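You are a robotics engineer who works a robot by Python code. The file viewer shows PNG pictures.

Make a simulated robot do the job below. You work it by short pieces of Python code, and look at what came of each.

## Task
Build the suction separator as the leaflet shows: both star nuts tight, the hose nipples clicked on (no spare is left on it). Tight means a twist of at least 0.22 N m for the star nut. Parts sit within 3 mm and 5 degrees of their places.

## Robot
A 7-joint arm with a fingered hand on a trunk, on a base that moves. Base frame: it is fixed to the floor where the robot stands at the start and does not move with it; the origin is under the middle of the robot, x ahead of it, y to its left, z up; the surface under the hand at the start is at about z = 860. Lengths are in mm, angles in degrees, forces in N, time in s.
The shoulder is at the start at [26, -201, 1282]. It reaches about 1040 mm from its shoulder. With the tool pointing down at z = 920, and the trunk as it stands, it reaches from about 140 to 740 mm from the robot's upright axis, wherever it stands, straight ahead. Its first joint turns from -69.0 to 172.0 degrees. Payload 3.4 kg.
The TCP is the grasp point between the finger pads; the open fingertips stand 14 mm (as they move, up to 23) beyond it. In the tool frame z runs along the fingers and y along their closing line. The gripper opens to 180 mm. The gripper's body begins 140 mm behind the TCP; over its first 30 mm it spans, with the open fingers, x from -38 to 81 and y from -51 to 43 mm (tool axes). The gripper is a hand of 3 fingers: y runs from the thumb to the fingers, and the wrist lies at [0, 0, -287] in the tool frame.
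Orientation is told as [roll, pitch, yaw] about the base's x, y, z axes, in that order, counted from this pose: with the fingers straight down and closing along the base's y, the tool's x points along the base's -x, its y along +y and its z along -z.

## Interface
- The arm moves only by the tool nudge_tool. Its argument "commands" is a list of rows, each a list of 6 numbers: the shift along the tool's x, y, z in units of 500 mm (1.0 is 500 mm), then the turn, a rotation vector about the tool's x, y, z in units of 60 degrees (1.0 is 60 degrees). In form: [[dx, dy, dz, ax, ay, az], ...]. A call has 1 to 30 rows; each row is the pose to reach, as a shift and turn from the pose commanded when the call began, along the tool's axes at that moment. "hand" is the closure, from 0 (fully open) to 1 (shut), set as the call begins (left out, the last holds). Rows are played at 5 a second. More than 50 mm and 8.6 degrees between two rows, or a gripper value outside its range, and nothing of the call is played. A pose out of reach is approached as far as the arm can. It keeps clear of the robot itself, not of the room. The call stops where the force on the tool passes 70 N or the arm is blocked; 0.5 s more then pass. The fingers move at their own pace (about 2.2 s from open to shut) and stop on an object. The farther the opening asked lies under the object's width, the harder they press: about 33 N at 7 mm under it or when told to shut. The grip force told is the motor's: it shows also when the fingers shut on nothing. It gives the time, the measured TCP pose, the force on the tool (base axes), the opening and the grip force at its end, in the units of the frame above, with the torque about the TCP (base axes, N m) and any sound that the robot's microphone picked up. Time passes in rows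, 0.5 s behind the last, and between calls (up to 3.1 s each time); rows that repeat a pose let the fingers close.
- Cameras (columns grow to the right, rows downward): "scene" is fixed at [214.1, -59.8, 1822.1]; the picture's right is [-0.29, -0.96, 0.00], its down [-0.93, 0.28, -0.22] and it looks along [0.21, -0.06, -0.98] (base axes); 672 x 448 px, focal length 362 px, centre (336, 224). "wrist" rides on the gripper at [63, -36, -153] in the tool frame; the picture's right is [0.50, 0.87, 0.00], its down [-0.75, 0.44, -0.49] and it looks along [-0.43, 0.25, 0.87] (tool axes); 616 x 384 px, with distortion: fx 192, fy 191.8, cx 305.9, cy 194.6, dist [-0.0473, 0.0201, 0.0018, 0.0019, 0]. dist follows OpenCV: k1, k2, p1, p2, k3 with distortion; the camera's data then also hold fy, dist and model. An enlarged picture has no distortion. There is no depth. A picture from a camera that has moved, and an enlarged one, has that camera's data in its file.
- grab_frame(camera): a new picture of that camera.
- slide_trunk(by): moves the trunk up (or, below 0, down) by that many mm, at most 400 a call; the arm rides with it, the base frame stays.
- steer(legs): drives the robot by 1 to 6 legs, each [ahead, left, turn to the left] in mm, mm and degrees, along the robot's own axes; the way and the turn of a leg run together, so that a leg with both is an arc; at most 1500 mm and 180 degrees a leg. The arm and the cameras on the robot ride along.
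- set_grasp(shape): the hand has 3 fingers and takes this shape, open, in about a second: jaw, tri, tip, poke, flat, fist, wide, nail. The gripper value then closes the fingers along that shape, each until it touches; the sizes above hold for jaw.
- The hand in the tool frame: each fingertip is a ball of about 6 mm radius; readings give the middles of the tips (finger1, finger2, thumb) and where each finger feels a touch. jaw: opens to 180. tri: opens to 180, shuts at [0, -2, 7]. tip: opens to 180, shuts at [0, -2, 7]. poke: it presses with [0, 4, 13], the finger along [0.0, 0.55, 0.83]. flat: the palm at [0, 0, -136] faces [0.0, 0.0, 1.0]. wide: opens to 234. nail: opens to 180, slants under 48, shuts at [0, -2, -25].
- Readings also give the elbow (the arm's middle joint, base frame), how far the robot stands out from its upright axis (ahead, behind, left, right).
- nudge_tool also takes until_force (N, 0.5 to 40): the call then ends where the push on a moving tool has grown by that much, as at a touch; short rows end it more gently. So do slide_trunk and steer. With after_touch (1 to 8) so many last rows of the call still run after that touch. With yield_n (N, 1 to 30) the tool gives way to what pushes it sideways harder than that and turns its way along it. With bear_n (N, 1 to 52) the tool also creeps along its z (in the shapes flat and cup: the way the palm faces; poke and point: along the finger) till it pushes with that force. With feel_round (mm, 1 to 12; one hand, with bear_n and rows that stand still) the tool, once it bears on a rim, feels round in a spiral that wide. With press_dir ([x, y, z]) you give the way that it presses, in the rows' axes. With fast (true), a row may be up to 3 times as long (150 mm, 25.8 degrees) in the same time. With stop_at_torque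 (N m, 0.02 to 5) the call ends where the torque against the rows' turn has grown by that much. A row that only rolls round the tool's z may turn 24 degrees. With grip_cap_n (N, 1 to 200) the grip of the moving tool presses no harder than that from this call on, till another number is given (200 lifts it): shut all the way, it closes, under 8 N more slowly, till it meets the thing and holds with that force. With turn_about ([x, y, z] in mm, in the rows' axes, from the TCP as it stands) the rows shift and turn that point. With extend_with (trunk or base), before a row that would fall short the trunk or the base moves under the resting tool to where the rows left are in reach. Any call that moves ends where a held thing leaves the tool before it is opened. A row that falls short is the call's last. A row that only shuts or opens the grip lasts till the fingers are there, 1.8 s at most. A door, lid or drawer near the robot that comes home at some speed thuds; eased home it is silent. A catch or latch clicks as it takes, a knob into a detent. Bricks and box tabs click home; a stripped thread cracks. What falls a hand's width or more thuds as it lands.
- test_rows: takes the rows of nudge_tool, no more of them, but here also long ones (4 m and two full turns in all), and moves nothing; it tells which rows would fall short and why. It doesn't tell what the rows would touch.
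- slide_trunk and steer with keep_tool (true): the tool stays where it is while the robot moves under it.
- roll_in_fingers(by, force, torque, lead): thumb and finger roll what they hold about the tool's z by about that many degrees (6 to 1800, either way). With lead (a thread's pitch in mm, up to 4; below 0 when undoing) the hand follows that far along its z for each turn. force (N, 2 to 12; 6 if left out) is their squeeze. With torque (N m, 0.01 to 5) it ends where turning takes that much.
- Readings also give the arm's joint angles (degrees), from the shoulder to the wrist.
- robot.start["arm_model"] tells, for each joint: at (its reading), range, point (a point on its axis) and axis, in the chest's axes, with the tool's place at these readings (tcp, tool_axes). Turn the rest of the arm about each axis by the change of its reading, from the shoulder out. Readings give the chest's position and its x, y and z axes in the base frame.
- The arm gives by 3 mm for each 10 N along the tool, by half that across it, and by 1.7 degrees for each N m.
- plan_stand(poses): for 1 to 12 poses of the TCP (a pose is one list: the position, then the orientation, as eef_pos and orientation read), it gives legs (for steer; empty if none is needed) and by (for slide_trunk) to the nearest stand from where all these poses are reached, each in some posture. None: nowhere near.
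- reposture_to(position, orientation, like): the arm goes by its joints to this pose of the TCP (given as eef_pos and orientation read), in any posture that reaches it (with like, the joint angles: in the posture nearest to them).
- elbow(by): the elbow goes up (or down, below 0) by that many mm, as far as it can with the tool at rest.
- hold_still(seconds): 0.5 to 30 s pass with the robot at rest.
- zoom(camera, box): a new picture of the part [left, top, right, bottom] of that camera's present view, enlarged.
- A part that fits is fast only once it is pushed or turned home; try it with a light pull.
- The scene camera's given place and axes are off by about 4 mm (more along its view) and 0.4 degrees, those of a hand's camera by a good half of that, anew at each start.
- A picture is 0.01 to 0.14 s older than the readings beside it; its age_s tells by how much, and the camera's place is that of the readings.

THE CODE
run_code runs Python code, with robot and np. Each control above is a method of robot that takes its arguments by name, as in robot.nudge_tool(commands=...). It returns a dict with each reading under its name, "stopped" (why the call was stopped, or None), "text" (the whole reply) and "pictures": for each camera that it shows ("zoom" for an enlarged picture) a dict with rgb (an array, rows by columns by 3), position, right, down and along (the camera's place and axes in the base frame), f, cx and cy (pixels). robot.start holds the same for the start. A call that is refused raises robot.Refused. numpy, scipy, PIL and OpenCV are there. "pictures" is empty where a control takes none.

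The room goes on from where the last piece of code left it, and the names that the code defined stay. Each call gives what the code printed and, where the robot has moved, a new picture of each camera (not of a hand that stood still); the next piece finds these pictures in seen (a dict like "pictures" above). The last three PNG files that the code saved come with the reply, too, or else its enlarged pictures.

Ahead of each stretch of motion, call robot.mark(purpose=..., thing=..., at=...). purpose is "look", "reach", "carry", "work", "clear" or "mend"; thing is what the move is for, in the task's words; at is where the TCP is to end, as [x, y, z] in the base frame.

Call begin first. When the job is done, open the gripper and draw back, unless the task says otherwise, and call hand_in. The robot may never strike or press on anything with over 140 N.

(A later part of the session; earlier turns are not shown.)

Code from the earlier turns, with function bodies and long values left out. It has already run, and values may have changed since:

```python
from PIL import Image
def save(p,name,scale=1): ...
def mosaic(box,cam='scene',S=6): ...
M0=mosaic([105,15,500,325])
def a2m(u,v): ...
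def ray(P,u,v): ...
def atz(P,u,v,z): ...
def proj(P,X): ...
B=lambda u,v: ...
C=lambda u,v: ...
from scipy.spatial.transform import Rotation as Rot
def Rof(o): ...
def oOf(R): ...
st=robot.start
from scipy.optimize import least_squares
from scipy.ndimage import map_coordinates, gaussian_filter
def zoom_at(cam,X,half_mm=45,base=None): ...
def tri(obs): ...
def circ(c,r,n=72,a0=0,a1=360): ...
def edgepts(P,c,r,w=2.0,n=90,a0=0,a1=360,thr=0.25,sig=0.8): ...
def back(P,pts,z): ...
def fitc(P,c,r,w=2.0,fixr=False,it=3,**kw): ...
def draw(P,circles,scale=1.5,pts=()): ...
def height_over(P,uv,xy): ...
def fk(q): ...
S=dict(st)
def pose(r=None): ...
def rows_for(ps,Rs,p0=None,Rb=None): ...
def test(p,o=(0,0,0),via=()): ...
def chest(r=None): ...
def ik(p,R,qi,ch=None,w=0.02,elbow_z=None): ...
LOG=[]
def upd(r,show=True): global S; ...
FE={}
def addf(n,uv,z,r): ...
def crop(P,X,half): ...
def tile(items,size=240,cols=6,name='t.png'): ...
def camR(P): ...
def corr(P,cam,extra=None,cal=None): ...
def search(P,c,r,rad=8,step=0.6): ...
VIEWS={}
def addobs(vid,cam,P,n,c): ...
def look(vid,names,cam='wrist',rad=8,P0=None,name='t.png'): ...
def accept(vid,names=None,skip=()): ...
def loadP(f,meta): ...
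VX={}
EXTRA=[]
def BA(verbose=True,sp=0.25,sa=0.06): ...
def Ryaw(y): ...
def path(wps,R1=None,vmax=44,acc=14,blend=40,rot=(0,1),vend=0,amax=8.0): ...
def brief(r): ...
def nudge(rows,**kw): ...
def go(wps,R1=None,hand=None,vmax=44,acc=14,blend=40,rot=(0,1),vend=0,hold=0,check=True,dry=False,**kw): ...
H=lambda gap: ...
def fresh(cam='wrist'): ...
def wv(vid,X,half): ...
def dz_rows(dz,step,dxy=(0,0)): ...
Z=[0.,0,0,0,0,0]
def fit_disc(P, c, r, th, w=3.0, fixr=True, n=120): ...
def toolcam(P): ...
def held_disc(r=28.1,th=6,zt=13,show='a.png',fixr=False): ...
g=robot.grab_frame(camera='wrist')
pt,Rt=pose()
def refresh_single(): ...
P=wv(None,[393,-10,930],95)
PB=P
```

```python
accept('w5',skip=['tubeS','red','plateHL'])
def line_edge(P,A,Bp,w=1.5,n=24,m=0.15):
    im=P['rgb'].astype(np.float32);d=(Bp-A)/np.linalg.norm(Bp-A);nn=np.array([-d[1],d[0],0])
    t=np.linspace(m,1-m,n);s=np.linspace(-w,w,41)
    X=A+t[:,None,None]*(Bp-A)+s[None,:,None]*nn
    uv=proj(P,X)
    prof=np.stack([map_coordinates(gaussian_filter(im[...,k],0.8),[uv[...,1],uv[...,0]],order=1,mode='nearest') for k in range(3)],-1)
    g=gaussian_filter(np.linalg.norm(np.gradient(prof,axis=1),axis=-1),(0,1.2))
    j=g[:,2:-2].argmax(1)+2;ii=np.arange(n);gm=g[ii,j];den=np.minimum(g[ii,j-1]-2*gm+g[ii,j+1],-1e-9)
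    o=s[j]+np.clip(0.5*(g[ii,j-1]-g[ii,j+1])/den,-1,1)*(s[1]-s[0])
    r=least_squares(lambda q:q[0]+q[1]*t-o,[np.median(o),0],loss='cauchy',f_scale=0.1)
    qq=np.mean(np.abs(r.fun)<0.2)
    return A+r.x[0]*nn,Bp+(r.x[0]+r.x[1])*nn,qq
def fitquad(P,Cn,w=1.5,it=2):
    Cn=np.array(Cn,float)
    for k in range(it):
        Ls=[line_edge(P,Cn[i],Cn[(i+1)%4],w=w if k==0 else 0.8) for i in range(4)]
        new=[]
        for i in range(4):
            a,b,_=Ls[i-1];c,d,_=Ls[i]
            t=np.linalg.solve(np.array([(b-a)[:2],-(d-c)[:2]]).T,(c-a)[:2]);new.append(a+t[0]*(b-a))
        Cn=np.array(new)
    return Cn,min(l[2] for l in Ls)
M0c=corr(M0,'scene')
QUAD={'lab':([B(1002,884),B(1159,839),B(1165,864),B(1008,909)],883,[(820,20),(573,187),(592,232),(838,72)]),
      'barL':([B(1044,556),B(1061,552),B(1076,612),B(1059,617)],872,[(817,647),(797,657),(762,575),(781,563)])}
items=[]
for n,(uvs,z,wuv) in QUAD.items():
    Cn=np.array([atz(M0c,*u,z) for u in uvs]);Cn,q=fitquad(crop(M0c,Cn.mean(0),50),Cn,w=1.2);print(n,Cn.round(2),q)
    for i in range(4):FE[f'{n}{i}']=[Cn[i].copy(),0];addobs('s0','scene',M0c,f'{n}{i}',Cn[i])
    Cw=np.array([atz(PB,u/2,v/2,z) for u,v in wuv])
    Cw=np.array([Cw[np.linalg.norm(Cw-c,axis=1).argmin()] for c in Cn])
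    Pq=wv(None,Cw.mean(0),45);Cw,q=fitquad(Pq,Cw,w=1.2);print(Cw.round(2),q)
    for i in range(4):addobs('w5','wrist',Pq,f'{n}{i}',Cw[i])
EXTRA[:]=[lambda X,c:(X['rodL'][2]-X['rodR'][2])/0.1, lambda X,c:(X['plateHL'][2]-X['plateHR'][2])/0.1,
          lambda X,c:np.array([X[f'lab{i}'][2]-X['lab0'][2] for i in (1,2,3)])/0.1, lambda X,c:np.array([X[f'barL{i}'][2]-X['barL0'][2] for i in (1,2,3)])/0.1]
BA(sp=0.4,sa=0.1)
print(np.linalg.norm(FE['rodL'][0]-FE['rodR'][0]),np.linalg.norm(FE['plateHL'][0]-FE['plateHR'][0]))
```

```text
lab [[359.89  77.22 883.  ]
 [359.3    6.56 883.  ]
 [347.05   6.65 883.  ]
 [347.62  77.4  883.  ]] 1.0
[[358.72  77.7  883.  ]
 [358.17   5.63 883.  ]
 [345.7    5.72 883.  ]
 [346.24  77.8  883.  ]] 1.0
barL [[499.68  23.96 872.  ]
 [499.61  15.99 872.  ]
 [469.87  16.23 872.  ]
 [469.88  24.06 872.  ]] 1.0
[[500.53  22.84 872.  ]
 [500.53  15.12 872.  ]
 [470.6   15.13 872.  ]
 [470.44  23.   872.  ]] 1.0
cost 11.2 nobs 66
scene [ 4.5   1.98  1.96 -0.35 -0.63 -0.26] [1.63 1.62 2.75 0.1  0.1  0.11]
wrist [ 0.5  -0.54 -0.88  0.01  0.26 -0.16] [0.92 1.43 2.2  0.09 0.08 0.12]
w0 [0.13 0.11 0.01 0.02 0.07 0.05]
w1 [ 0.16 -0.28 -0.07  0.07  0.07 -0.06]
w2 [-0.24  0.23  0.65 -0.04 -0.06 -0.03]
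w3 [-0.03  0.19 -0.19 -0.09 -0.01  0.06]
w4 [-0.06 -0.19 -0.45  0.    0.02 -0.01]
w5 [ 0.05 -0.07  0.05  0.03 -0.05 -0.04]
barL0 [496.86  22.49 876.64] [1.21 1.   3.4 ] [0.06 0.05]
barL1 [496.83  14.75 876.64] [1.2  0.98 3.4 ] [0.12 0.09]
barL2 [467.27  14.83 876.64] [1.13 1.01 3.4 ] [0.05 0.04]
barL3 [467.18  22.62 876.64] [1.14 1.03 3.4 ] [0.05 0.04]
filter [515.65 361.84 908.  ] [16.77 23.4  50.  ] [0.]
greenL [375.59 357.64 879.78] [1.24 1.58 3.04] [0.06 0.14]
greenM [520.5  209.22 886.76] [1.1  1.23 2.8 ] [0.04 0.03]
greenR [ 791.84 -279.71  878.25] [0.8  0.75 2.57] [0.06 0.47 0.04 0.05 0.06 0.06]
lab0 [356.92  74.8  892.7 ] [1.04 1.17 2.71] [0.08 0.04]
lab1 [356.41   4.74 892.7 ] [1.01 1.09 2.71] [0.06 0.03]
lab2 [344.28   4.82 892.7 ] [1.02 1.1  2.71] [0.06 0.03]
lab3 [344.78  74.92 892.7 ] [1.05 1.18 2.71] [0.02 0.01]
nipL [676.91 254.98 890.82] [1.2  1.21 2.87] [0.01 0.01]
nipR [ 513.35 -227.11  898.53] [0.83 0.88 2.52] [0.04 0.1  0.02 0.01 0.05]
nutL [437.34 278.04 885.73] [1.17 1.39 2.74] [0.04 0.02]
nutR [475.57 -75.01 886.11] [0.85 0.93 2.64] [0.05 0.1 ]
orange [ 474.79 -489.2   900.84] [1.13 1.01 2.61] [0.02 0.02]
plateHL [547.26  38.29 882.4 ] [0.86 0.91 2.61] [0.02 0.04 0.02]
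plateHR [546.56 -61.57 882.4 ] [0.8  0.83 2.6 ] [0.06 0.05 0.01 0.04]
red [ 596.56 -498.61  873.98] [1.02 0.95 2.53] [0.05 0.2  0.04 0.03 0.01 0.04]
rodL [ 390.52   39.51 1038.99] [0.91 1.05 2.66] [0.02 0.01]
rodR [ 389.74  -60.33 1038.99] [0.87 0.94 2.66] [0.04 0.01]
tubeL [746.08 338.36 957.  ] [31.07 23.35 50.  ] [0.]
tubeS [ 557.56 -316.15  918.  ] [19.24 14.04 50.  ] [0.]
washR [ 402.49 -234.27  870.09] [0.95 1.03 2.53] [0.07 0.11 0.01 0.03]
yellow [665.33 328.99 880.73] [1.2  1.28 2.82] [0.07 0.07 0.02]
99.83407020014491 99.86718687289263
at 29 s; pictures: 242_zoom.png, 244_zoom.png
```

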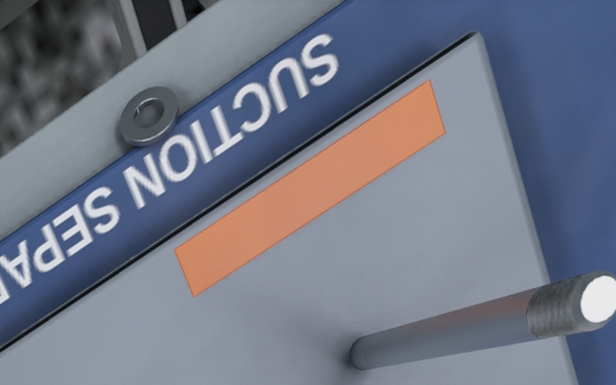

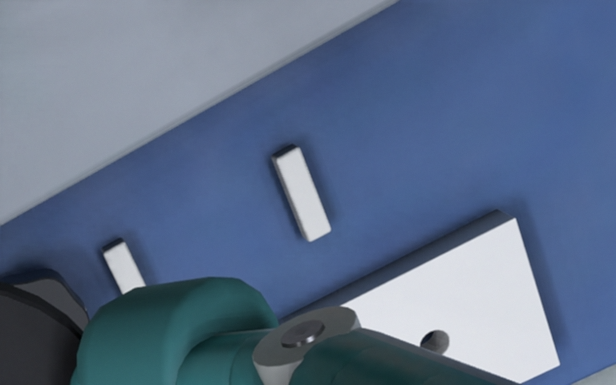

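```python
EXTRA.append(lambda X,c:(np.linalg.norm(X['rodL']-X['rodR'])-100)/0.05)
EXTRA.append(lambda X,c:(np.linalg.norm(X['plateHL']-X['plateHR'])-100)/0.08)
BA(sp=0.4,sa=0.1,verbose=['rodL','rodR','lab0','red','washR'])
STATIC=['rodL','rodR','plateHR','plateHL','washR','nipR','nipL','greenM','greenL','greenR','yellow','red','orange','filter']
RAD={'red':5.0}
QUADS=['lab','barL']
NV=[5]
def locate(names=None,quads=None,show=False,rad=3,keep=True,verbose=True):
    NV[0]+=1;vid=f'w{NV[0]}'
    base=corr(fresh(),'wrist');obs=[];items=[]
    Hh,W=base['rgb'].shape[:2]
    def vis(c):
        uv=proj(base,c);return (c-base['position'])@base['along']>30 and 8<uv[0]<W-8 and 8<uv[1]<Hh-8
    for n in (STATIC if names is None else names):
        c,r=FE[n]
        if not vis(c):continue
        d=c-base['position']
        if -d[2]/np.linalg.norm(d)<0.3 or np.linalg.norm(d)>650:continue
        P=corr(zoom_at('wrist',c,r+rad+6,base=base),'wrist');Q=crop(P,c,r*1.3+rad+5)
        try:c1=search(Q,c,r,rad=rad);c2,r2,qq=fitc(Q,c1,r,w=1.0)
        except Exception:continue
        ok=qq>0.85 and abs(r2-RAD.get(n,r))<0.35 and Q['rgb'].std()>8
        items.append((Q,[(c2,r2)],f'{n} {r2:.2f} {qq:.2f} {"OK" if ok else ""}'))
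        if ok:obs.append((n,Q,c2))
    for n in (QUADS if quads is None else quads):
        Cn=np.array([FE[f'{n}{i}'][0] for i in range(4)])
        if not all(vis(c) for c in Cn):continue
        P=corr(zoom_at('wrist',Cn.mean(0),45,base=base),'wrist')
        try:Cw,q=fitquad(P,Cn,w=2.2,it=3)
        except Exception:continue
        dd=Cw-Cn
        if q>0.7 and np.abs(dd-dd.mean(0)).max()<0.5:
            for i in range(4):obs.append((f'{n}{i}',P,Cw[i]))
    raw=base['raw']
    def res(x):
        Pc=corr(base,'wrist',x);R=np.stack([Pc['right'],Pc['down'],Pc['along']],1);out=[]
        for n,Q,c2 in obs:
            u,v=proj(Q,c2);xy=np.array([(u-Q['cx'])/Q['f'],(v-Q['cy'])/Q['f']])
            d=R.T@(FE[n][0]-Pc['position']);out.append((d[:2]/d[2]-xy)*np.r_[1,1]/np.hypot(0.0005,0.06/d[2]))
        return np.array(out).reshape(-1,2)
    def f(x):
        e=res(x);nn=np.linalg.norm(e,axis=1,keepdims=True);e=e/np.sqrt(np.sqrt(1+(nn/2)**2))
        return np.r_[e.ravel(),x/np.array(PRI)]
    x=least_squares(f,np.zeros(6)).x;VX[vid]=x
    e=np.linalg.norm(res(x),axis=1)
    if verbose:print(vid,x.round(2),{n:round(float(a),1) for (n,_,_),a in zip(obs,e)})
    if keep:
        for (n,Q,c2),a in zip(obs,e):
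            if a<4:addobs(vid,'wrist',Q,n,c2)
    if show and items:tile(items)
    global VID;VID=vid
    return vid
PRI=[0.6,0.6,0.6,0.12,0.12,0.12]
RM=Rot.from_euler('xyz',[-29.56,0,60],degrees=True).as_matrix();PM=np.array([63.2,-36.4,-152.6])
def campose(vid=None):
    P=corr(fresh(),'wrist',VX.get(vid),cal={'wrist':np.zeros(6)})
    R=np.stack([P['right'],P['down'],P['along']],1)@RM.T
    return P['position']-R@PM,R
def held_disc(vid,r=28.1,th=6,zt=13,show='a.png'):
    pt,Rt=campose(vid)
    c=pt+Rt@[0,0,zt]
    P=wv(vid,c,r+14)
    c=search(P,c,r,rad=5)
    for i in range(3):
        c,rr,q=fit_disc(P,c,r,th,fixr=False,w=2)
        o=P['position'];c=o+(c-o)*r/rr
    print('held',(Rt.T@(c-pt)).round(2),'world',c.round(2),'q',round(q,2),'tool',pt.round(2),oOf(Rt).round(2))
    if show:Image.fromarray(draw(P,[(c,r),(c,5.1)],1.5,pts=[FE['rodL'][0],FE['rodR'][0]])).save(show)
    return c
c=held_disc('w5',show=None)
d=FE['rodR'][0]+[0,0,6+4]-c;print(d)
p0,_=pose()
r=go([p0+d+[0,0,12],p0+d],None,vmax=16,acc=6,blend=10)
vid=locate();c=held_disc(vid);print(FE['rodR'][0]-c)
```

```text
cost 11.2 nobs 66
scene [ 4.51  2.1   1.34 -0.35 -0.63 -0.26] [1.61 1.6  2.63 0.1  0.09 0.11]
wrist [ 0.5  -0.57 -1.12  0.01  0.25 -0.16] [0.92 1.4  2.2  0.09 0.08 0.11]
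w0 [ 0.14  0.09 -0.03  0.02  0.08  0.04]
w1 [ 0.16 -0.28 -0.08  0.07  0.06 -0.06]
w2 [-0.23  0.23  0.68 -0.04 -0.07 -0.03]
w3 [-0.04  0.19 -0.18 -0.08 -0.02  0.06]
w4 [-0.07 -0.19 -0.44  0.    0.02 -0.  ]
w5 [ 0.06 -0.05  0.02  0.04 -0.04 -0.04]
lab0 [356.77  74.99 892.67] [1.   1.1  2.66] [0.07 0.03]
red [ 596.44 -498.71  874.1 ] [0.99 0.93 2.52] [0.05 0.22 0.04 0.03 0.01 0.04]
rodL [ 390.43   39.73 1038.87] [0.89 0.93 2.49] [0.03 0.01]
rodR [ 389.65  -60.26 1038.87] [0.85 0.93 2.49] [0.06 0.02]
washR [ 402.34 -234.24  870.14] [0.9  1.03 2.51] [0.08 0.13 0.01 0.04]
held [ 0.66  1.75 12.02] world [ 427.37  -79.3  1077.64] q 0.99 tool [ 426.21  -80.73 1089.67] [ -0.15  -0.   -59.97]
[-37.72108615  19.0365256  -28.774535  ]
30.6 | [390.5, -60.7, 1060.2] | [0.1, 0.1, -60.0] | [-0.1, 0.1, 0.1] | [0.03, 0.01, 0.02] | 43.4 | 11.9 | [[25.2, 14.7, 6.7], [-24.3, 13.2, 7.2], [0.4, -25.1, 6.7]] | [90.0, 38.6, -76.4, 137.2, 99.0, -99.5, 69.1] | [346.4, -415.6, 1287.8]
   > touch: [[26.8, 13.3, 13.6], [-25.1, 11.0, 13.8], [2.8, -26.4, 12.9]]
   > joints allow a turn about the tool's z of: [100.0, -240.0]
w6 [-0.33  0.44 -1.1  -0.   -0.11 -0.04] {'rodL': 0.2, 'plateHR': 1.1, 'nipR': 0.5, 'nipL': 0.4, 'greenM': 0.8, 'yellow': 0.3}
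held [ 0.66  1.77 12.03] world [ 390.16  -59.19 1049.08] q 1.0 tool [ 388.98  -60.65 1061.11] [ -0.12   0.08 -59.94]
[ -0.51517404  -1.07479247 -10.20910315]
at 31 s; pictures: scene, wrist, a.png
```

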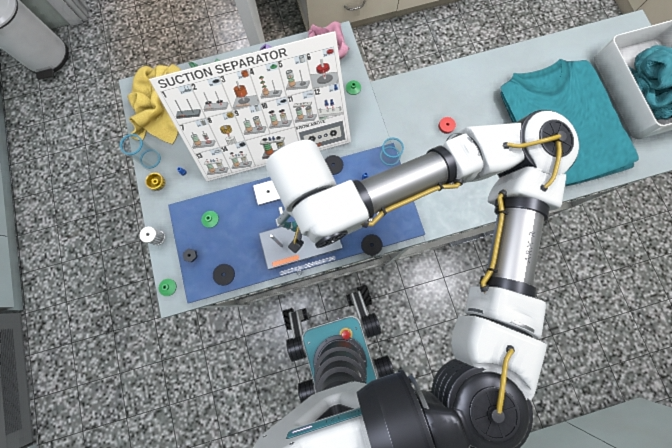

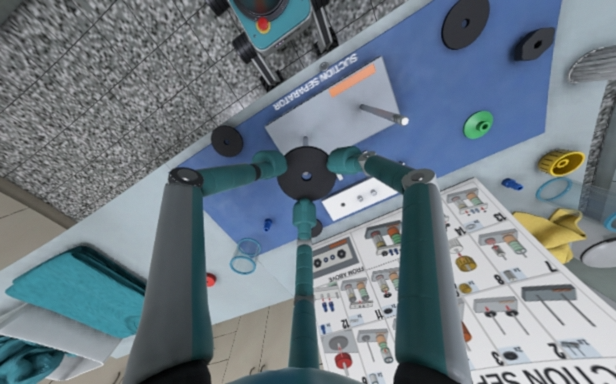

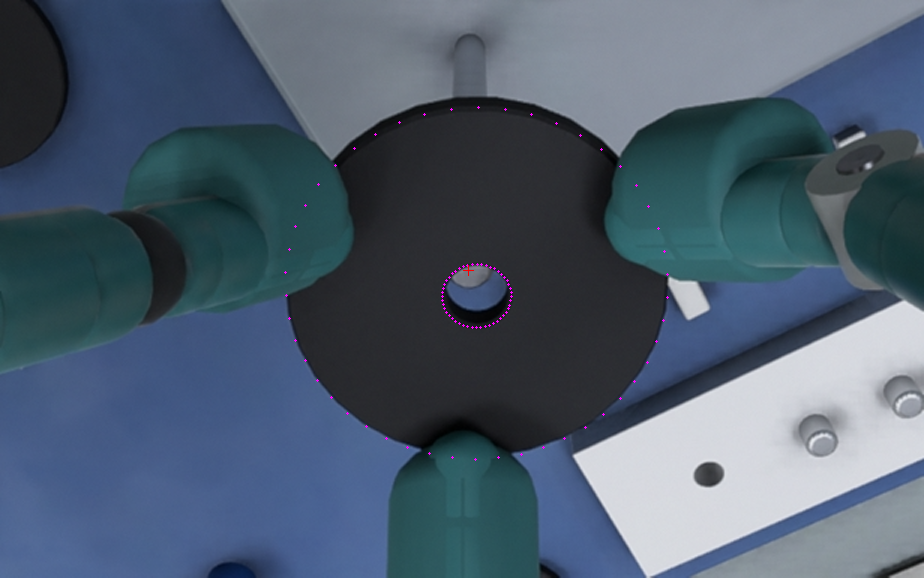

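```python
RC=Ryaw(-60)
def pose(r=None):
    if r is not None:return np.array(r['eef_pos'],float),Rof(r['orientation'])
    return 0.4*np.array(S['eef_pos'],float)+0.6*PCAM,RC
PCAM=campose()[0]
def sync(hard=False):
    global RC,PCAM
    PCAM,Rc=campose();Rm=Rof(S['orientation'])
    Rm=Rm@Rot.from_rotvec(0.5*Rot.from_matrix(Rm.T@Rc).as_rotvec()).as_matrix()
    dv=Rot.from_matrix(RC.T@Rm).as_rotvec()
    k=1.0 if hard or np.degrees(np.linalg.norm(dv))>0.8 else 0.25
    RC=RC@Rot.from_rotvec(k*dv).as_matrix()
def nudge(rows,**kw):
    global RC
    r=robot.nudge_tool(commands=rows,**kw);upd(r,False);brief(r)
    RC=RC@Rot.from_rotvec(np.radians(np.array(rows[-1][3:])*60)).as_matrix()
    sync()
    return r
def rel(steps,**kw):
    # steps: list of cumulative world offsets
    p0,Rb=pose();return nudge(rows_for([p0+np.array(s,float) for s in steps],[Rb]*len(steps)),**kw)
def thread(dxy,down,step=3,force=2.5,**kw):
    n=int(np.ceil(down/step));st=[[dxy[0],dxy[1],-0.5]]+[[dxy[0],dxy[1],-0.5-(down-0.5)*(i+1)/n] for i in range(n)]
    return rel(st,until_force=force,**kw)
d=FE['rodR'][0]-c
r=thread(d[:2],18,step=2.5)
vid=locate();c=held_disc(vid);print(FE['rodR'][0]-c)
```

```text
32.0 | [389.4, -62.8, 1055.6] | [0.0, 0.1, -60.0] | [-1.3, 0.9, -1.6] | [-0.02, 0.05, 0.0] | 43.4 | 12.4 | [[25.2, 14.7, 6.7], [-22.6, 13.9, 6.8], [0.4, -25.1, 6.7]] | [89.5, 39.0, -76.7, 137.4, 98.3, -99.3, 68.8] | [345.0, -417.4, 1285.2]
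   > touch: [[26.2, 12.4, 14.5], [-23.9, 10.9, 14.4], [2.8, -26.6, 12.4]]
   > joints allow a turn about the tool's z of: [100.0, -240.0]
   > stopped in row 5: the force on the tool changed by as much as was asked; the commanded pose now lies on the row's line, as far along as the tool got
w7 [-0.27 -0.58 -1.13  0.03 -0.04  0.08] {'rodL': 0.4, 'plateHR': 0.6, 'nipR': 0.2, 'nipL': 0.1, 'greenM': 0.6, 'yellow': 0.2}
held [ 0.74  1.71 12.14] world [ 390.02  -60.8  1044.41] q 0.96 tool [ 388.96  -62.3  1056.56] [ -0.17   0.13 -59.94]
[-0.37176609  0.53893142 -5.54310318]
at 32 s; pictures: scene, wrist, a.png
```

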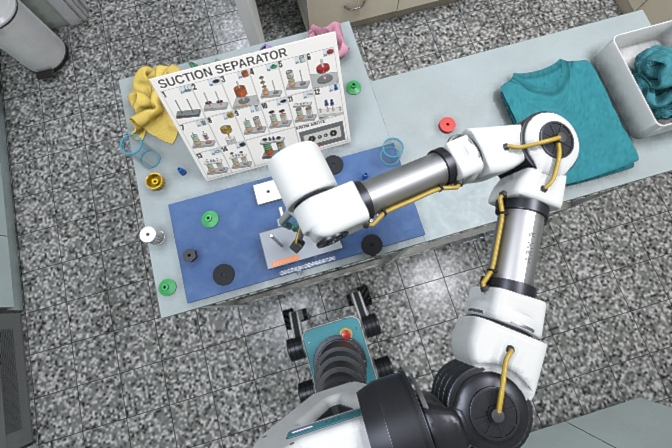

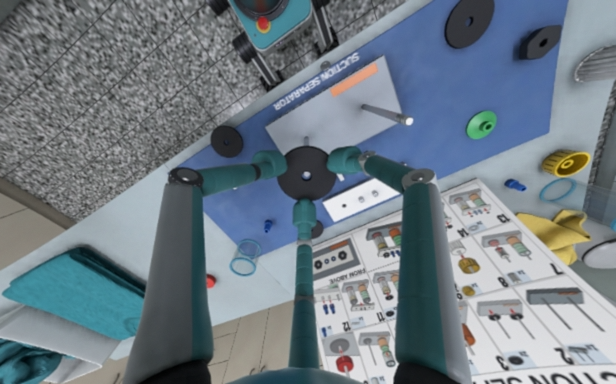

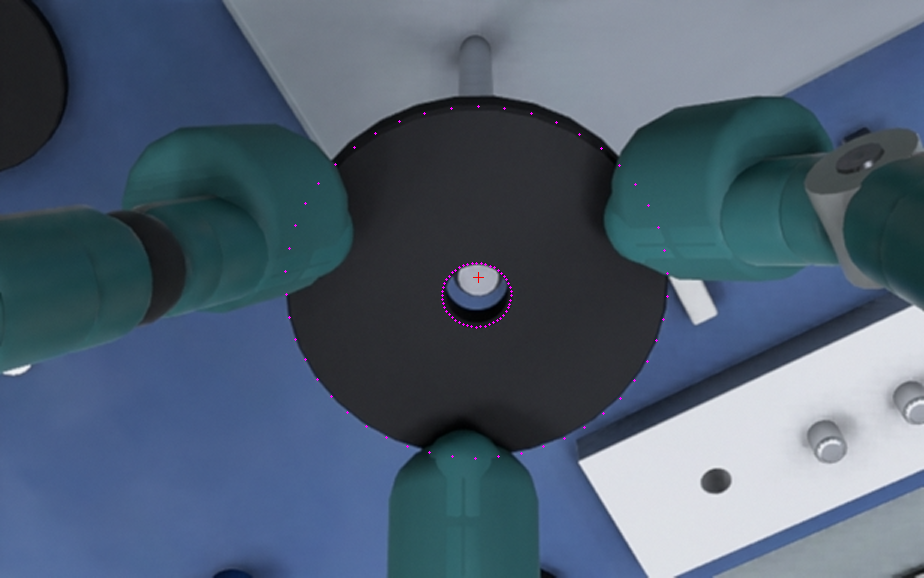

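```python
d=FE['rodR'][0]-c
r=thread(d[:2],14,step=2,force=4.5)
vid=locate();c=held_disc(vid);print(FE['rodR'][0]-c)
```

```text
34.2 | [387.3, -61.2, 1043.1] | [0.1, 0.1, -60.0] | [-0.5, -0.9, -0.4] | [-0.01, -0.03, 0.03] | 43.4 | 12.1 | [[25.2, 14.7, 6.7], [-23.9, 13.1, 6.4], [0.4, -25.1, 6.7]] | [88.2, 39.0, -77.9, 138.0, 96.2, -98.7, 69.1] | [341.6, -418.5, 1276.1]
   > touch: [[27.3, 12.5, 13.6], [-25.1, 11.4, 13.8], [3.0, -26.6, 12.2]]
   > joints allow a turn about the tool's z of: [100.0, -240.0]
w8 [-1.15 -0.15 -1.02  0.06 -0.08  0.07] {'rodL': 0.1, 'rodR': 0.7, 'plateHR': 0.5, 'nipR': 0.2, 'nipL': 0.1, 'greenM': 0.9, 'yellow': 0.3}
held [ 0.66  1.77 12.08] world [ 388.77  -60.08 1031.43] q 0.99 tool [ 387.61  -61.54 1043.51] [ -0.13   0.12 -59.93]
[ 0.87918923 -0.18352345  7.44413069]
at 34 s; pictures: scene, wrist, a.png
```

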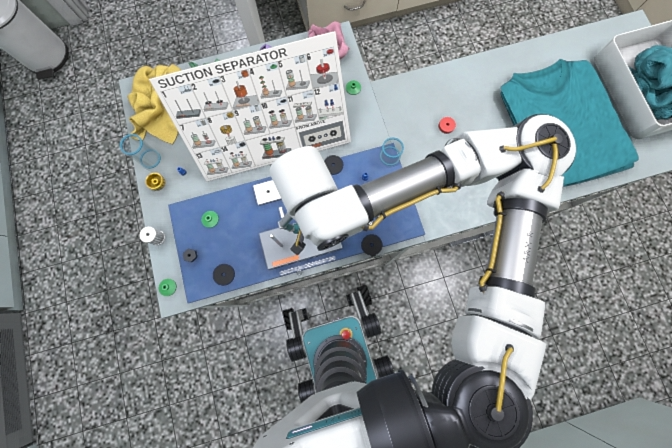

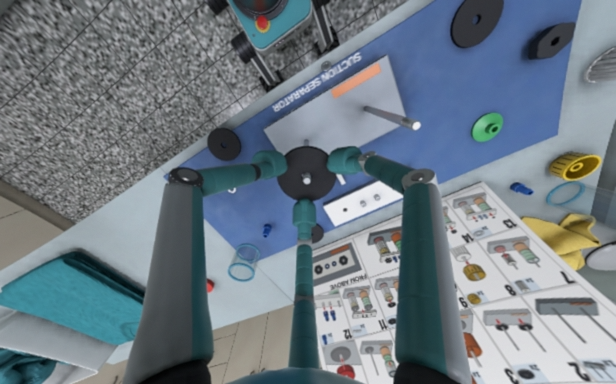

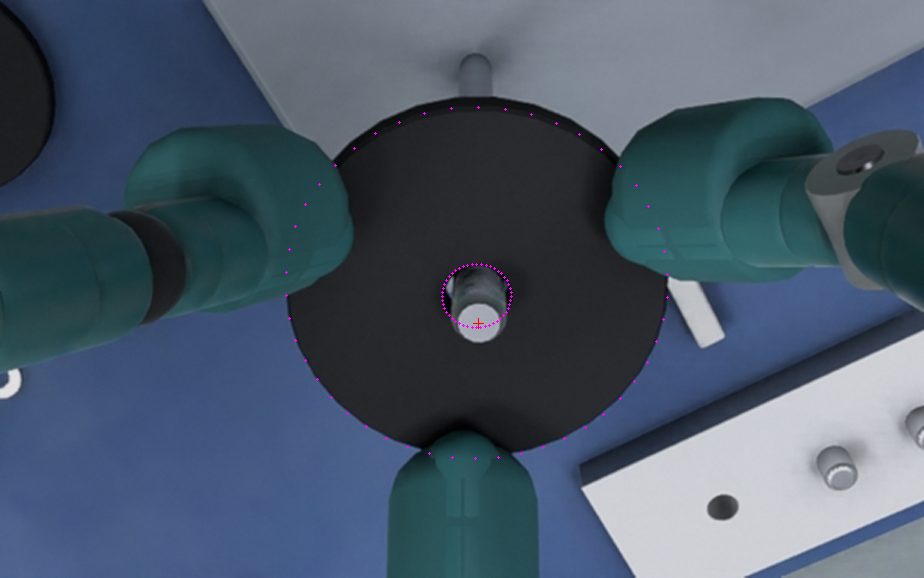

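```python
st_=[[0.5,-0.1,-z] for z in list(np.linspace(6,126,11))+[129,131,133,135,137]]
r=rel(st_,until_force=5)
vid=locate();c=held_disc(vid);print(FE['rodR'][0]-c)
```

```text
41.0 | [389.1, -60.6, 911.5] | [0.1, 0.1, -60.0] | [-0.8, -0.2, 0.3] | [0.02, -0.03, 0.03] | 43.6 | 11.8 | [[25.2, 14.7, 6.7], [-23.2, 13.2, 7.0], [0.4, -25.1, 6.7]] | [74.5, 39.6, -89.5, 136.2, 73.8, -92.3, 66.2] | [326.3, -418.7, 1192.7]
   > touch: [[27.1, 12.3, 14.0], [-24.6, 11.5, 13.7], [3.3, -26.6, 13.6]]
   > joints allow a turn about the tool's z of: [110.0, -240.0]
   > stopped in row 16: the force on the tool changed by as much as was asked; the commanded pose now lies on the row's line, as far along as the tool got
w9 [-0.76  0.22 -0.15 -0.06 -0.14  0.07] {'plateHR': 0.4, 'nipR': 0.8, 'orange': 0.3}
held [ 0.9   1.42 11.7 ] world [390.16 -60.01 899.42] q 0.98 tool [389.39 -61.5  911.12] [-3.000e-02 -0.000e+00 -6.001e+01]
[ -0.51676922  -0.2464863  139.44725967]
at 41 s; pictures: scene, wrist, a.png
```

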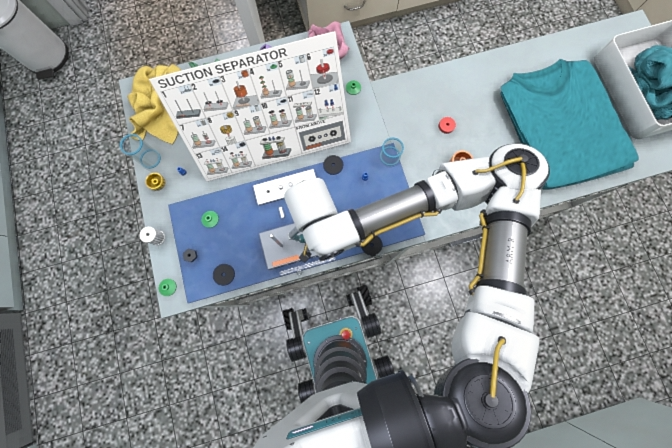

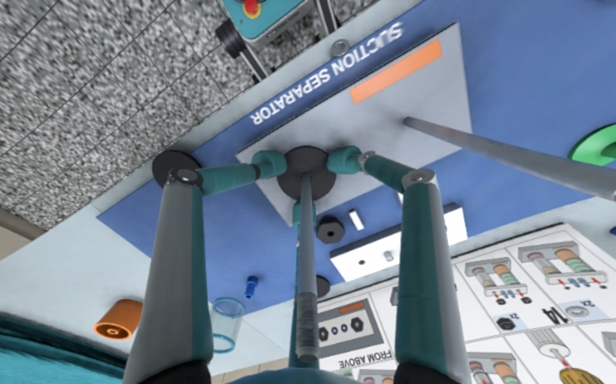

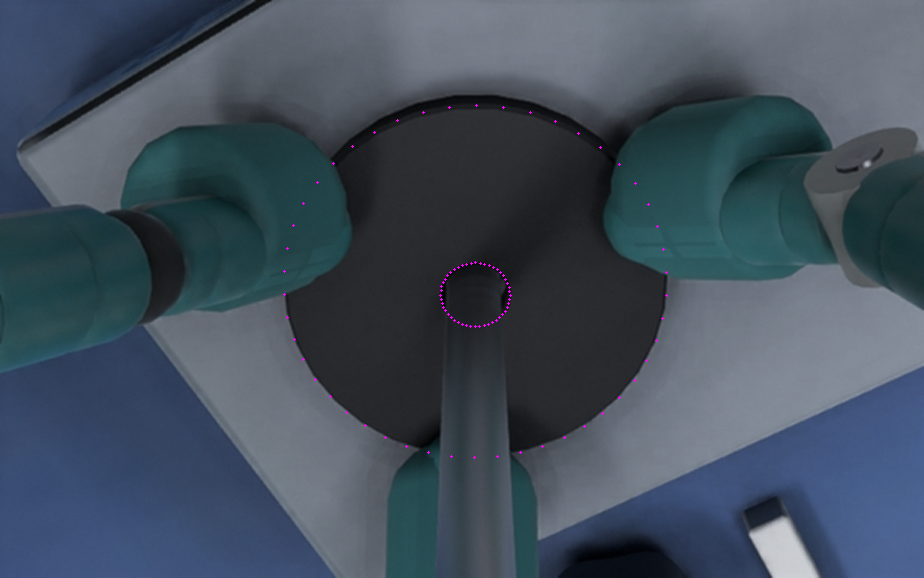

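```python
BA(sp=0.6,sa=0.1,verbose=['rodL','rodR','lab0','washR'])
M0c=corr(M0,'scene')
G={}
for n,uv in [('gaskB',C(269,597)),('gaskF',C(501,1078)),('gaskL',B(712,957))]:
    c,rr,q=fit_disc(M0c,atz(M0c,*uv,874),28.1,6,fixr=False,w=2);G[n]=c;print(n,c.round(2),rr,q)
for nm,uv in [('matFR',C(821,1018)),('matBR',C(632,467)),('matBL',B(380,538)),('matFL',B(497,1130))]:print(nm,atz(M0c,*uv,868.5).round(1))
for nm,uv in [('tabFL',B(338,1217)),('tabFR',C(822,1058)),('leafBL',B(610,400)),('leafBR',C(376,464))]:print(nm,atz(M0c,*uv,861).round(1))
robot.mark(purpose='clear',thing='black gasket disc',at=[389.5,-61,1065])
r=nudge([Z],hand=H(68))
g=G['gaskB'];p0,_=pose()
robot.mark(purpose='reach',thing='second black gasket disc',at=[float(g[0]),float(g[1]),882])
r=go([[p0[0],p0[1],1090],[g[0]-15,g[1]+5,1040],[g[0],g[1],902]],Ryaw(-90),vmax=40,acc=12,blend=[38,90],rot=(0.35,0.9))
```

```text
cost 14.7 nobs 88
scene [ 4.51  2.11  1.58 -0.31 -0.63 -0.22] [1.54 1.52 2.61 0.08 0.08 0.11]
wrist [ 0.19 -0.37 -1.11 -0.01  0.18 -0.12] [0.94 1.38 2.19 0.07 0.08 0.11]
w4 [-0.17 -0.23 -0.44  0.01  0.01 -0.02]
w5 [ 0.61 -0.04  0.7   0.01  0.03 -0.04]
w6 [ 0.2   0.46 -0.42 -0.03 -0.04 -0.05]
w7 [ 0.27 -0.54 -0.45  0.01  0.03  0.06]
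w8 [-0.57 -0.15 -0.28  0.03 -0.02  0.05]
w9 [-0.39  0.35  0.12 -0.04 -0.04  0.03]
lab0 [357.69  74.97 891.82] [0.88 1.05 2.63] [0.06 0.03]
rodL [ 391.23   39.62 1038.29] [0.82 0.9  2.47] [0.02 0.02 0.03 0.04 0.01]
rodR [ 390.41  -60.38 1038.29] [0.79 0.9  2.47] [0.02 0.05 0.04]
washR [ 403.07 -234.42  869.71] [0.83 0.98 2.5 ] [0.12 0.08 0.02 0.04]
gaskB [ 574.7  -153.94  874.  ] 28.305686880897937 0.9797979797979798
gaskF [ 329.43 -187.94  874.  ] 28.39003298844138 0.9797979797979798
gaskL [365.67 206.76 874.  ] 28.379781268967072 1.0
matFR [ 315.1 -333.   868.5]
matBR [ 589.6 -336.4  868.5]
matBL [595.3 311.  868.5]
matFL [320.5 312.9 868.5]
tabFL [305.  389.1 861. ]
tabFR [ 298.7 -329.5  861. ]
leafBL [633.  198.1 861. ]
leafBR [ 629.2 -222.7  861. ]
42.6 | [389.8, -61.7, 910.1] | [0.1, 0.1, -60.0] | [-0.1, 0.1, 0.2] | [-0.01, -0.01, 0.03] | 67.7 | 0.0 | [[34.8, 19.7, 8.0], [-35.5, 19.9, 7.2], [0.8, -39.8, 7.2]] | [74.4, 39.7, -89.6, 136.2, 73.7, -92.3, 66.0] | [328.8, -419.7, 1196.8]
   > mean force: [-0.15, 0.05, 0.15]
   > joints allow a turn about the tool's z of: [110.0, -240.0]
47.0 | [575.2, -154.2, 901.2] | [-0.2, -0.2, -89.8] | [-1.0, 0.3, 0.4] | [0.02, 0.02, 0.0] | 67.7 | 0.0 | [[34.8, 19.7, 8.0], [-35.5, 19.9, 7.2], [0.8, -39.8, 7.2]] | [75.2, 40.2, -84.0, 104.8, 77.1, -89.4, 63.8] | [329.4, -424.0, 1204.7]
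   > joints allow a turn about the tool's z of: [110.0, -230.0]
at 47 s; pictures: scene, wrist
```

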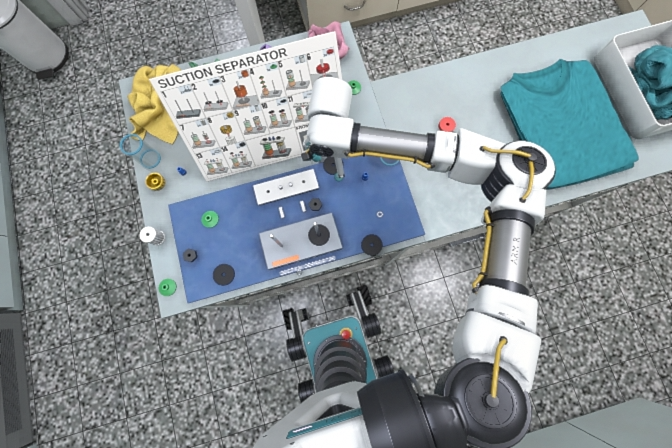

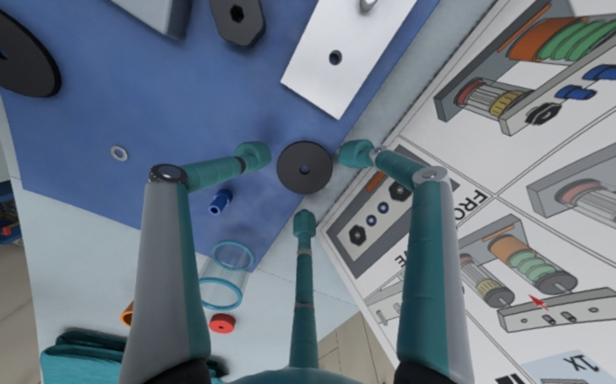

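```python
vid=locate();c=held_disc(vid,zt=27)
```

```text
w10 [-0.32  0.87 -0.33 -0.12 -0.04 -0.02] {'plateHR': 0.1, 'washR': 0.1, 'nipR': 0.5}
held [ 0.52 -1.03 24.54] world [ 574.23 -153.39  875.61] q 1.0 tool [ 575.37 -153.82  900.15] [ -0.25  -0.18 -89.8 ]
at 47 s; pictures: a.png
```

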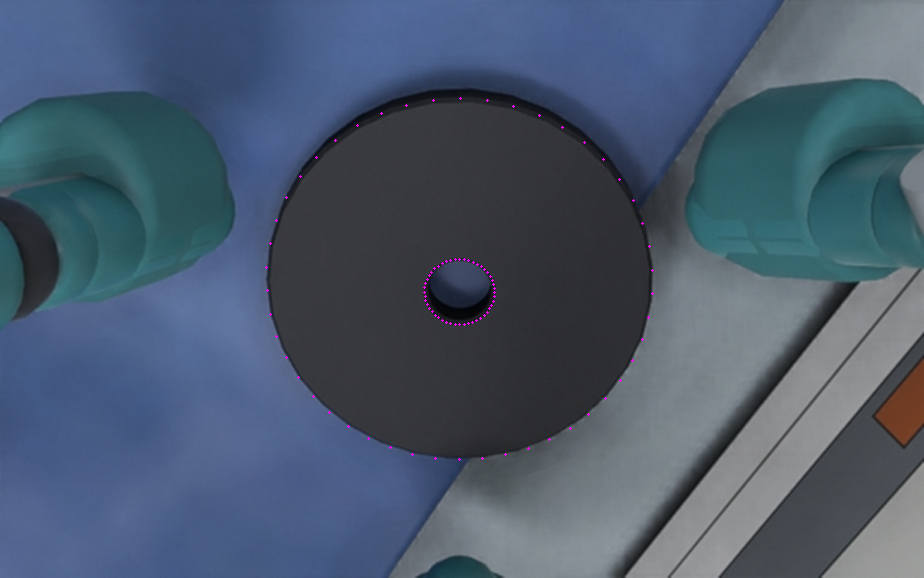

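```python
r=rel([[-1.1,0.4,-5],[-1.1,0.4,-11],[-1.1,0.4,-14.5],[-1.1,0.4,-15.7]])
c=held_disc(None,zt=9,show=None)
r=nudge([Z]*2,hand=H(40),grip_cap_n=12)
robot.mark(purpose='carry',thing='second black gasket disc',at=[391,40,911])
r=rel([[0,0,z] for z in (3,6,9,13,18,24)])
c=held_disc(None)
```

```text
48.1 | [575.4, -154.8, 886.2] | [-0.2, -0.2, -89.8] | [0.1, -0.9, 0.1] | [0.0, 0.01, -0.02] | 67.7 | 0.0 | [[34.8, 19.7, 8.0], [-35.5, 19.9, 7.2], [0.8, -39.8, 7.2]] | [74.0, 39.9, -84.5, 104.2, 75.9, -88.3, 63.7] | [326.1, -423.9, 1199.7]
   > joints allow a turn about the tool's z of: [110.0, -230.0]
held [-0.2  -0.55 10.38] world [ 573.41 -153.75  875.36] q 1.0 tool [ 574.   -153.51  885.74] [ -0.25  -0.17 -89.76]
49.6 | [573.9, -153.0, 887.2] | [-0.1, -0.2, -89.8] | [1.7, 0.9, 3.0] | [0.07, -0.04, 0.03] | 45.8 | 11.0 | [[24.0, 13.7, 6.6], [-23.7, 12.7, 6.9], [0.2, -26.5, 5.4]] | [74.0, 40.0, -84.4, 104.3, 75.9, -88.2, 63.7] | [326.1, -423.9, 1199.7]
   > mean force: [0.42, 0.1, 1.28]
   > touch: [[23.3, 14.8, 12.8], [-22.3, 15.7, 12.9], [1.9, -27.7, 13.5]]
   > joints allow a turn about the tool's z of: [110.0, -230.0]
51.3 | [573.1, -154.0, 910.1] | [-0.2, -0.2, -89.8] | [-0.4, -0.1, -0.2] | [-0.01, -0.01, 0.0] | 45.7 | 12.4 | [[24.0, 13.7, 6.6], [-23.7, 12.7, 6.9], [0.2, -26.5, 5.4]] | [76.8, 40.5, -84.4, 105.6, 78.5, -89.7, 64.4] | [330.9, -426.4, 1212.2]
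   > touch: [[22.8, 15.2, 12.7], [-22.9, 15.6, 13.4], [3.4, -28.1, 12.8]]
   > joints allow a turn about the tool's z of: [110.0, -230.0]
held [-0.59 -1.46 11.29] world [ 572.57 -153.21  897.63] q 0.99 tool [ 574.08 -152.6   908.92] [-2.600e-01 -8.000e-02 -8.966e+01]
at 51 s; pictures: scene, wrist, a.png
```

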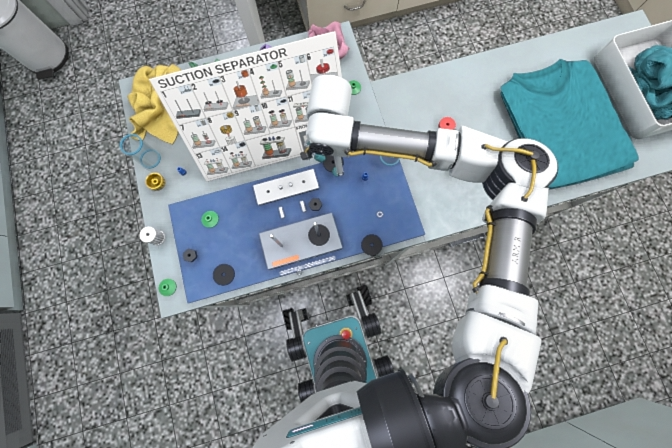

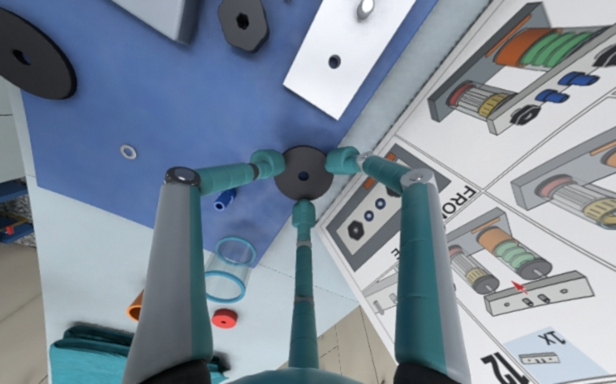

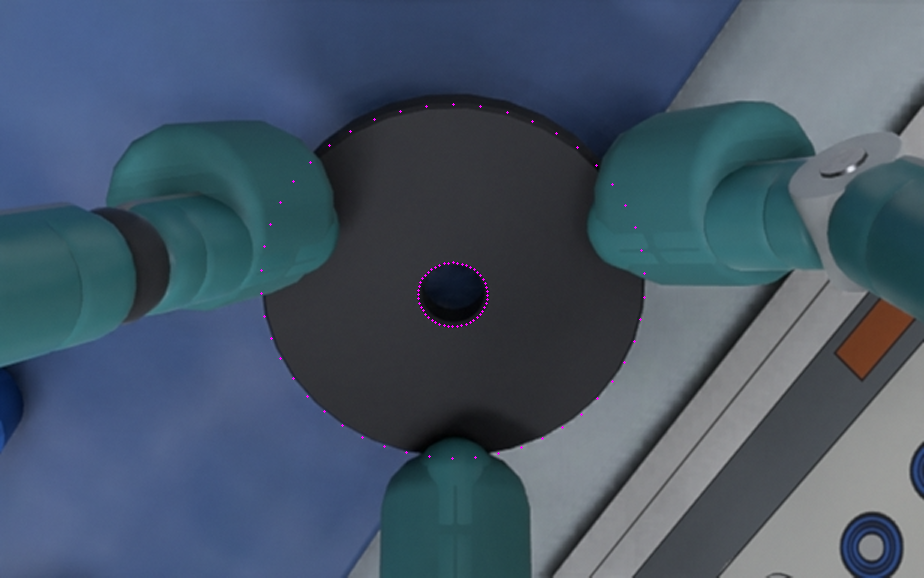

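```python
RG=28.3
def local(c,vid=None):
    pt,Rt=campose(vid);return Rt.T@(c-pt)
c=held_disc(None,r=RG,show=None);hl=local(c)
R1=Ryaw(-90);tg=FE['rodL'][0]+[0,0,6+4]-R1@hl
r=go([[545,-130,1040],[430,0,1100],tg+[0,0,18],tg],R1,vmax=38,acc=9,blend=[80,40,10])
vid=locate();c=held_disc(vid,r=RG);print(FE['rodL'][0]-c)
```

```text
held [-1.05 -1.21 12.51] world [ 572.81 -153.67  896.42] q 1.0 tool [ 574.08 -152.6   908.92] [-2.600e-01 -8.000e-02 -8.966e+01]
54.7 | [392.9, 40.6, 1060.5] | [0.0, -0.1, -90.3] | [0.4, 0.4, -0.3] | [0.0, -0.01, 0.06] | 45.7 | 11.8 | [[24.0, 13.7, 6.6], [-23.7, 12.7, 6.9], [0.2, -26.5, 5.4]] | [93.3, 22.8, -80.8, 128.2, 97.8, -96.9, 106.3] | [391.9, -321.6, 1303.4]
   > touch: [[22.5, 15.6, 13.3], [-22.6, 16.3, 12.9], [2.9, -28.1, 12.4]]
   > joints allow a turn about the tool's z of: [70.0, -270.0]
w11 [ 0.73  0.33  0.46  0.02 -0.07  0.06] {'rodR': 0.6, 'plateHR': 0.7, 'washR': 0.2, 'nipR': 0.4, 'nipL': 0.9, 'greenM': 0.5, 'yellow': 0.4, 'lab0': 0.7, 'lab1': 0.8, 'lab2': 0.2, 'lab3': 0.4}
held [-0.98 -1.06 12.65] world [ 392.27   40.72 1048.6 ] q 0.94 tool [ 393.34   41.71 1061.25] [ 0.000e+00 -8.000e-02 -9.032e+01]
[ -1.04474114  -1.10205032 -10.30905375]
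at 55 s; pictures: scene, wrist, a.png
```

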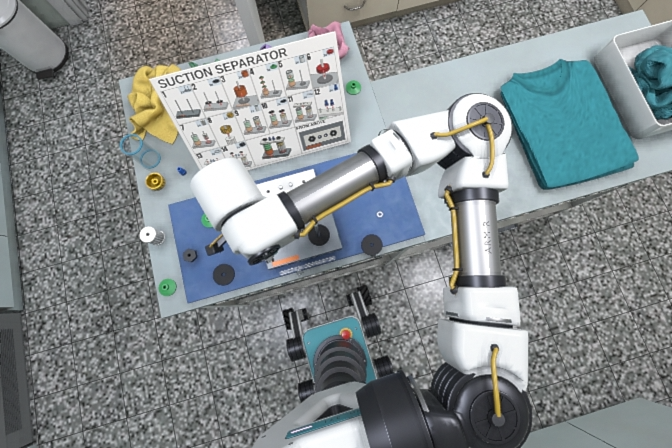

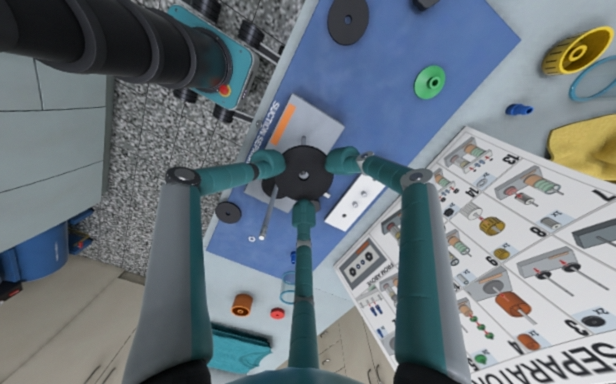

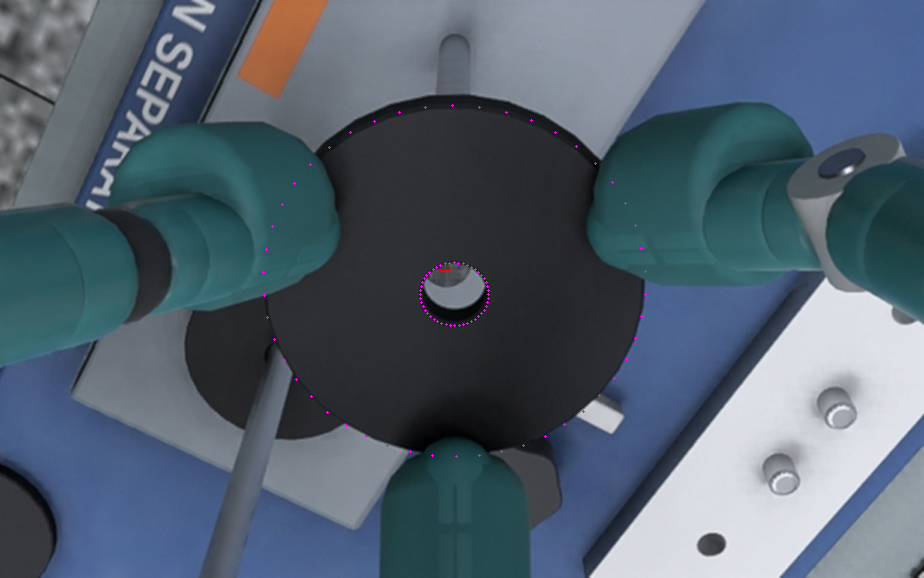

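```python
def slide(dxy,total,first=12,force=4.5,over=3,step=2.0,**kw):
    zs=[0.3]+list(np.arange(step,min(first,total+over)+.01,step))
    if total-4>zs[-1]:
        n=int(np.ceil((total-4-zs[-1])/12));zs+=list(np.linspace(zs[-1],total-4,n+1)[1:])
    while zs[-1]<total+over-0.01:zs.append(min(zs[-1]+2,total+over))
    return rel([[dxy[0],dxy[1],-z] for z in zs],until_force=force,**kw)
d=FE['rodL'][0]-c
r=slide(d[:2],c[2]-897.8)
vid=locate();c=held_disc(vid,r=RG);print(FE['rodL'][0]-c)
```

```text
57.5 | [392.0, 40.4, 1035.6] | [0.0, -0.1, -90.3] | [-1.6, -0.2, -0.7] | [-0.02, 0.0, 0.02] | 45.7 | 11.9 | [[24.4, 13.9, 6.4], [-24.3, 13.8, 6.4], [0.2, -26.5, 5.4]] | [91.0, 23.1, -83.0, 129.1, 94.3, -95.7, 106.5] | [393.2, -323.2, 1289.0]
   > touch: [[23.2, 15.0, 12.3], [-23.4, 16.5, 13.2], [2.0, -27.7, 12.5]]
   > joints allow a turn about the tool's z of: [60.0, -270.0]
   > stopped in row 9: the force on the tool changed by as much as was asked; the commanded pose now lies on the row's line, as far along as the tool got
w12 [ 0.47  0.04 -0.68 -0.04  0.04 -0.02] {'rodL': 0.8, 'rodR': 0.1, 'plateHR': 0.5, 'washR': 0.4, 'nipR': 0.6, 'nipL': 0.3, 'greenM': 0.5, 'lab0': 0.8, 'lab1': 0.7, 'lab2': 0.5, 'lab3': 1.0}
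held [-1.12 -1.12 12.81] world [ 390.77   39.72 1023.36] q 0.96 tool [ 391.9    40.85 1036.17] [-1.00e-02 -6.00e-02 -9.03e+01]
[ 0.45433553 -0.10493203 14.92548364]
at 58 s; pictures: scene, wrist, a.png
```

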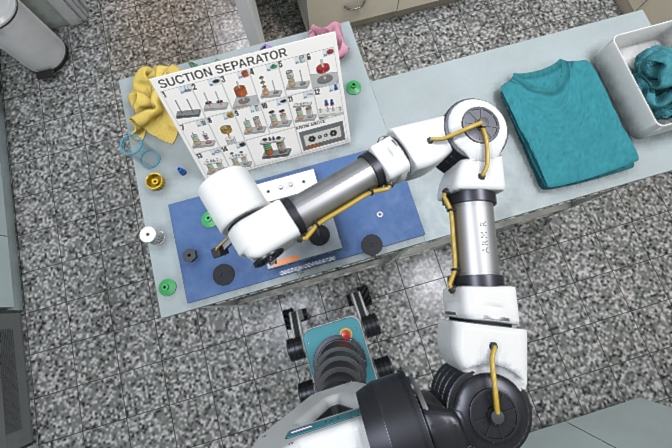

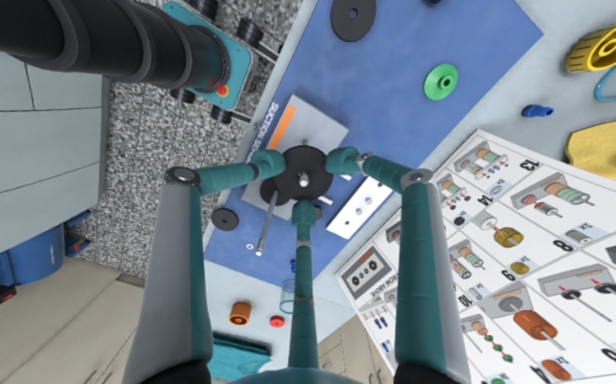

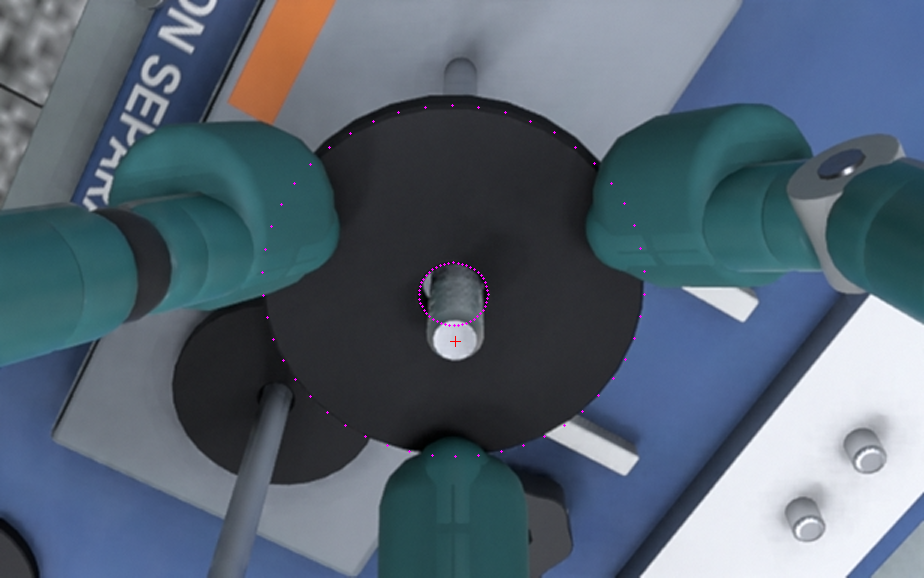

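```python
d=FE['rodL'][0]-c
r=slide(d[:2],c[2]-897.8,first=6,force=5.5)
vid=locate();c=held_disc(vid,r=RG);print(FE['rodL'][0]-c)
```

```text
64.0 | [391.3, 39.9, 911.5] | [0.1, 0.0, -90.3] | [-0.2, 1.1, 5.6] | [0.02, 0.02, 0.02] | 45.8 | 12.1 | [[24.4, 13.9, 6.4], [-24.2, 12.7, 6.6], [0.2, -26.5, 5.4]] | [79.7, 23.5, -94.5, 127.5, 76.1, -89.4, 104.8] | [383.5, -326.4, 1211.5]
   > touch: [[23.1, 15.0, 12.9], [-23.5, 16.0, 13.5], [1.3, -28.0, 12.5]]
   > joints allow a turn about the tool's z of: [70.0, -280.0]
w13 [ 0.82  0.93  0.41 -0.1   0.08  0.01] {'plateHR': 0.9, 'washR': 0.2, 'greenM': 0.2, 'barL0': 0.8, 'barL1': 0.1, 'barL2': 1.8, 'barL3': 1.8}
held [-1.02 -1.36 12.4 ] world [391.55  39.22 897.96] q 1.0 tool [392.89  40.23 910.36] [ 1.400e-01  2.000e-02 -9.026e+01]
[ -0.32683527   0.3972105  140.32480679]
at 64 s; pictures: scene, wrist, a.png
```

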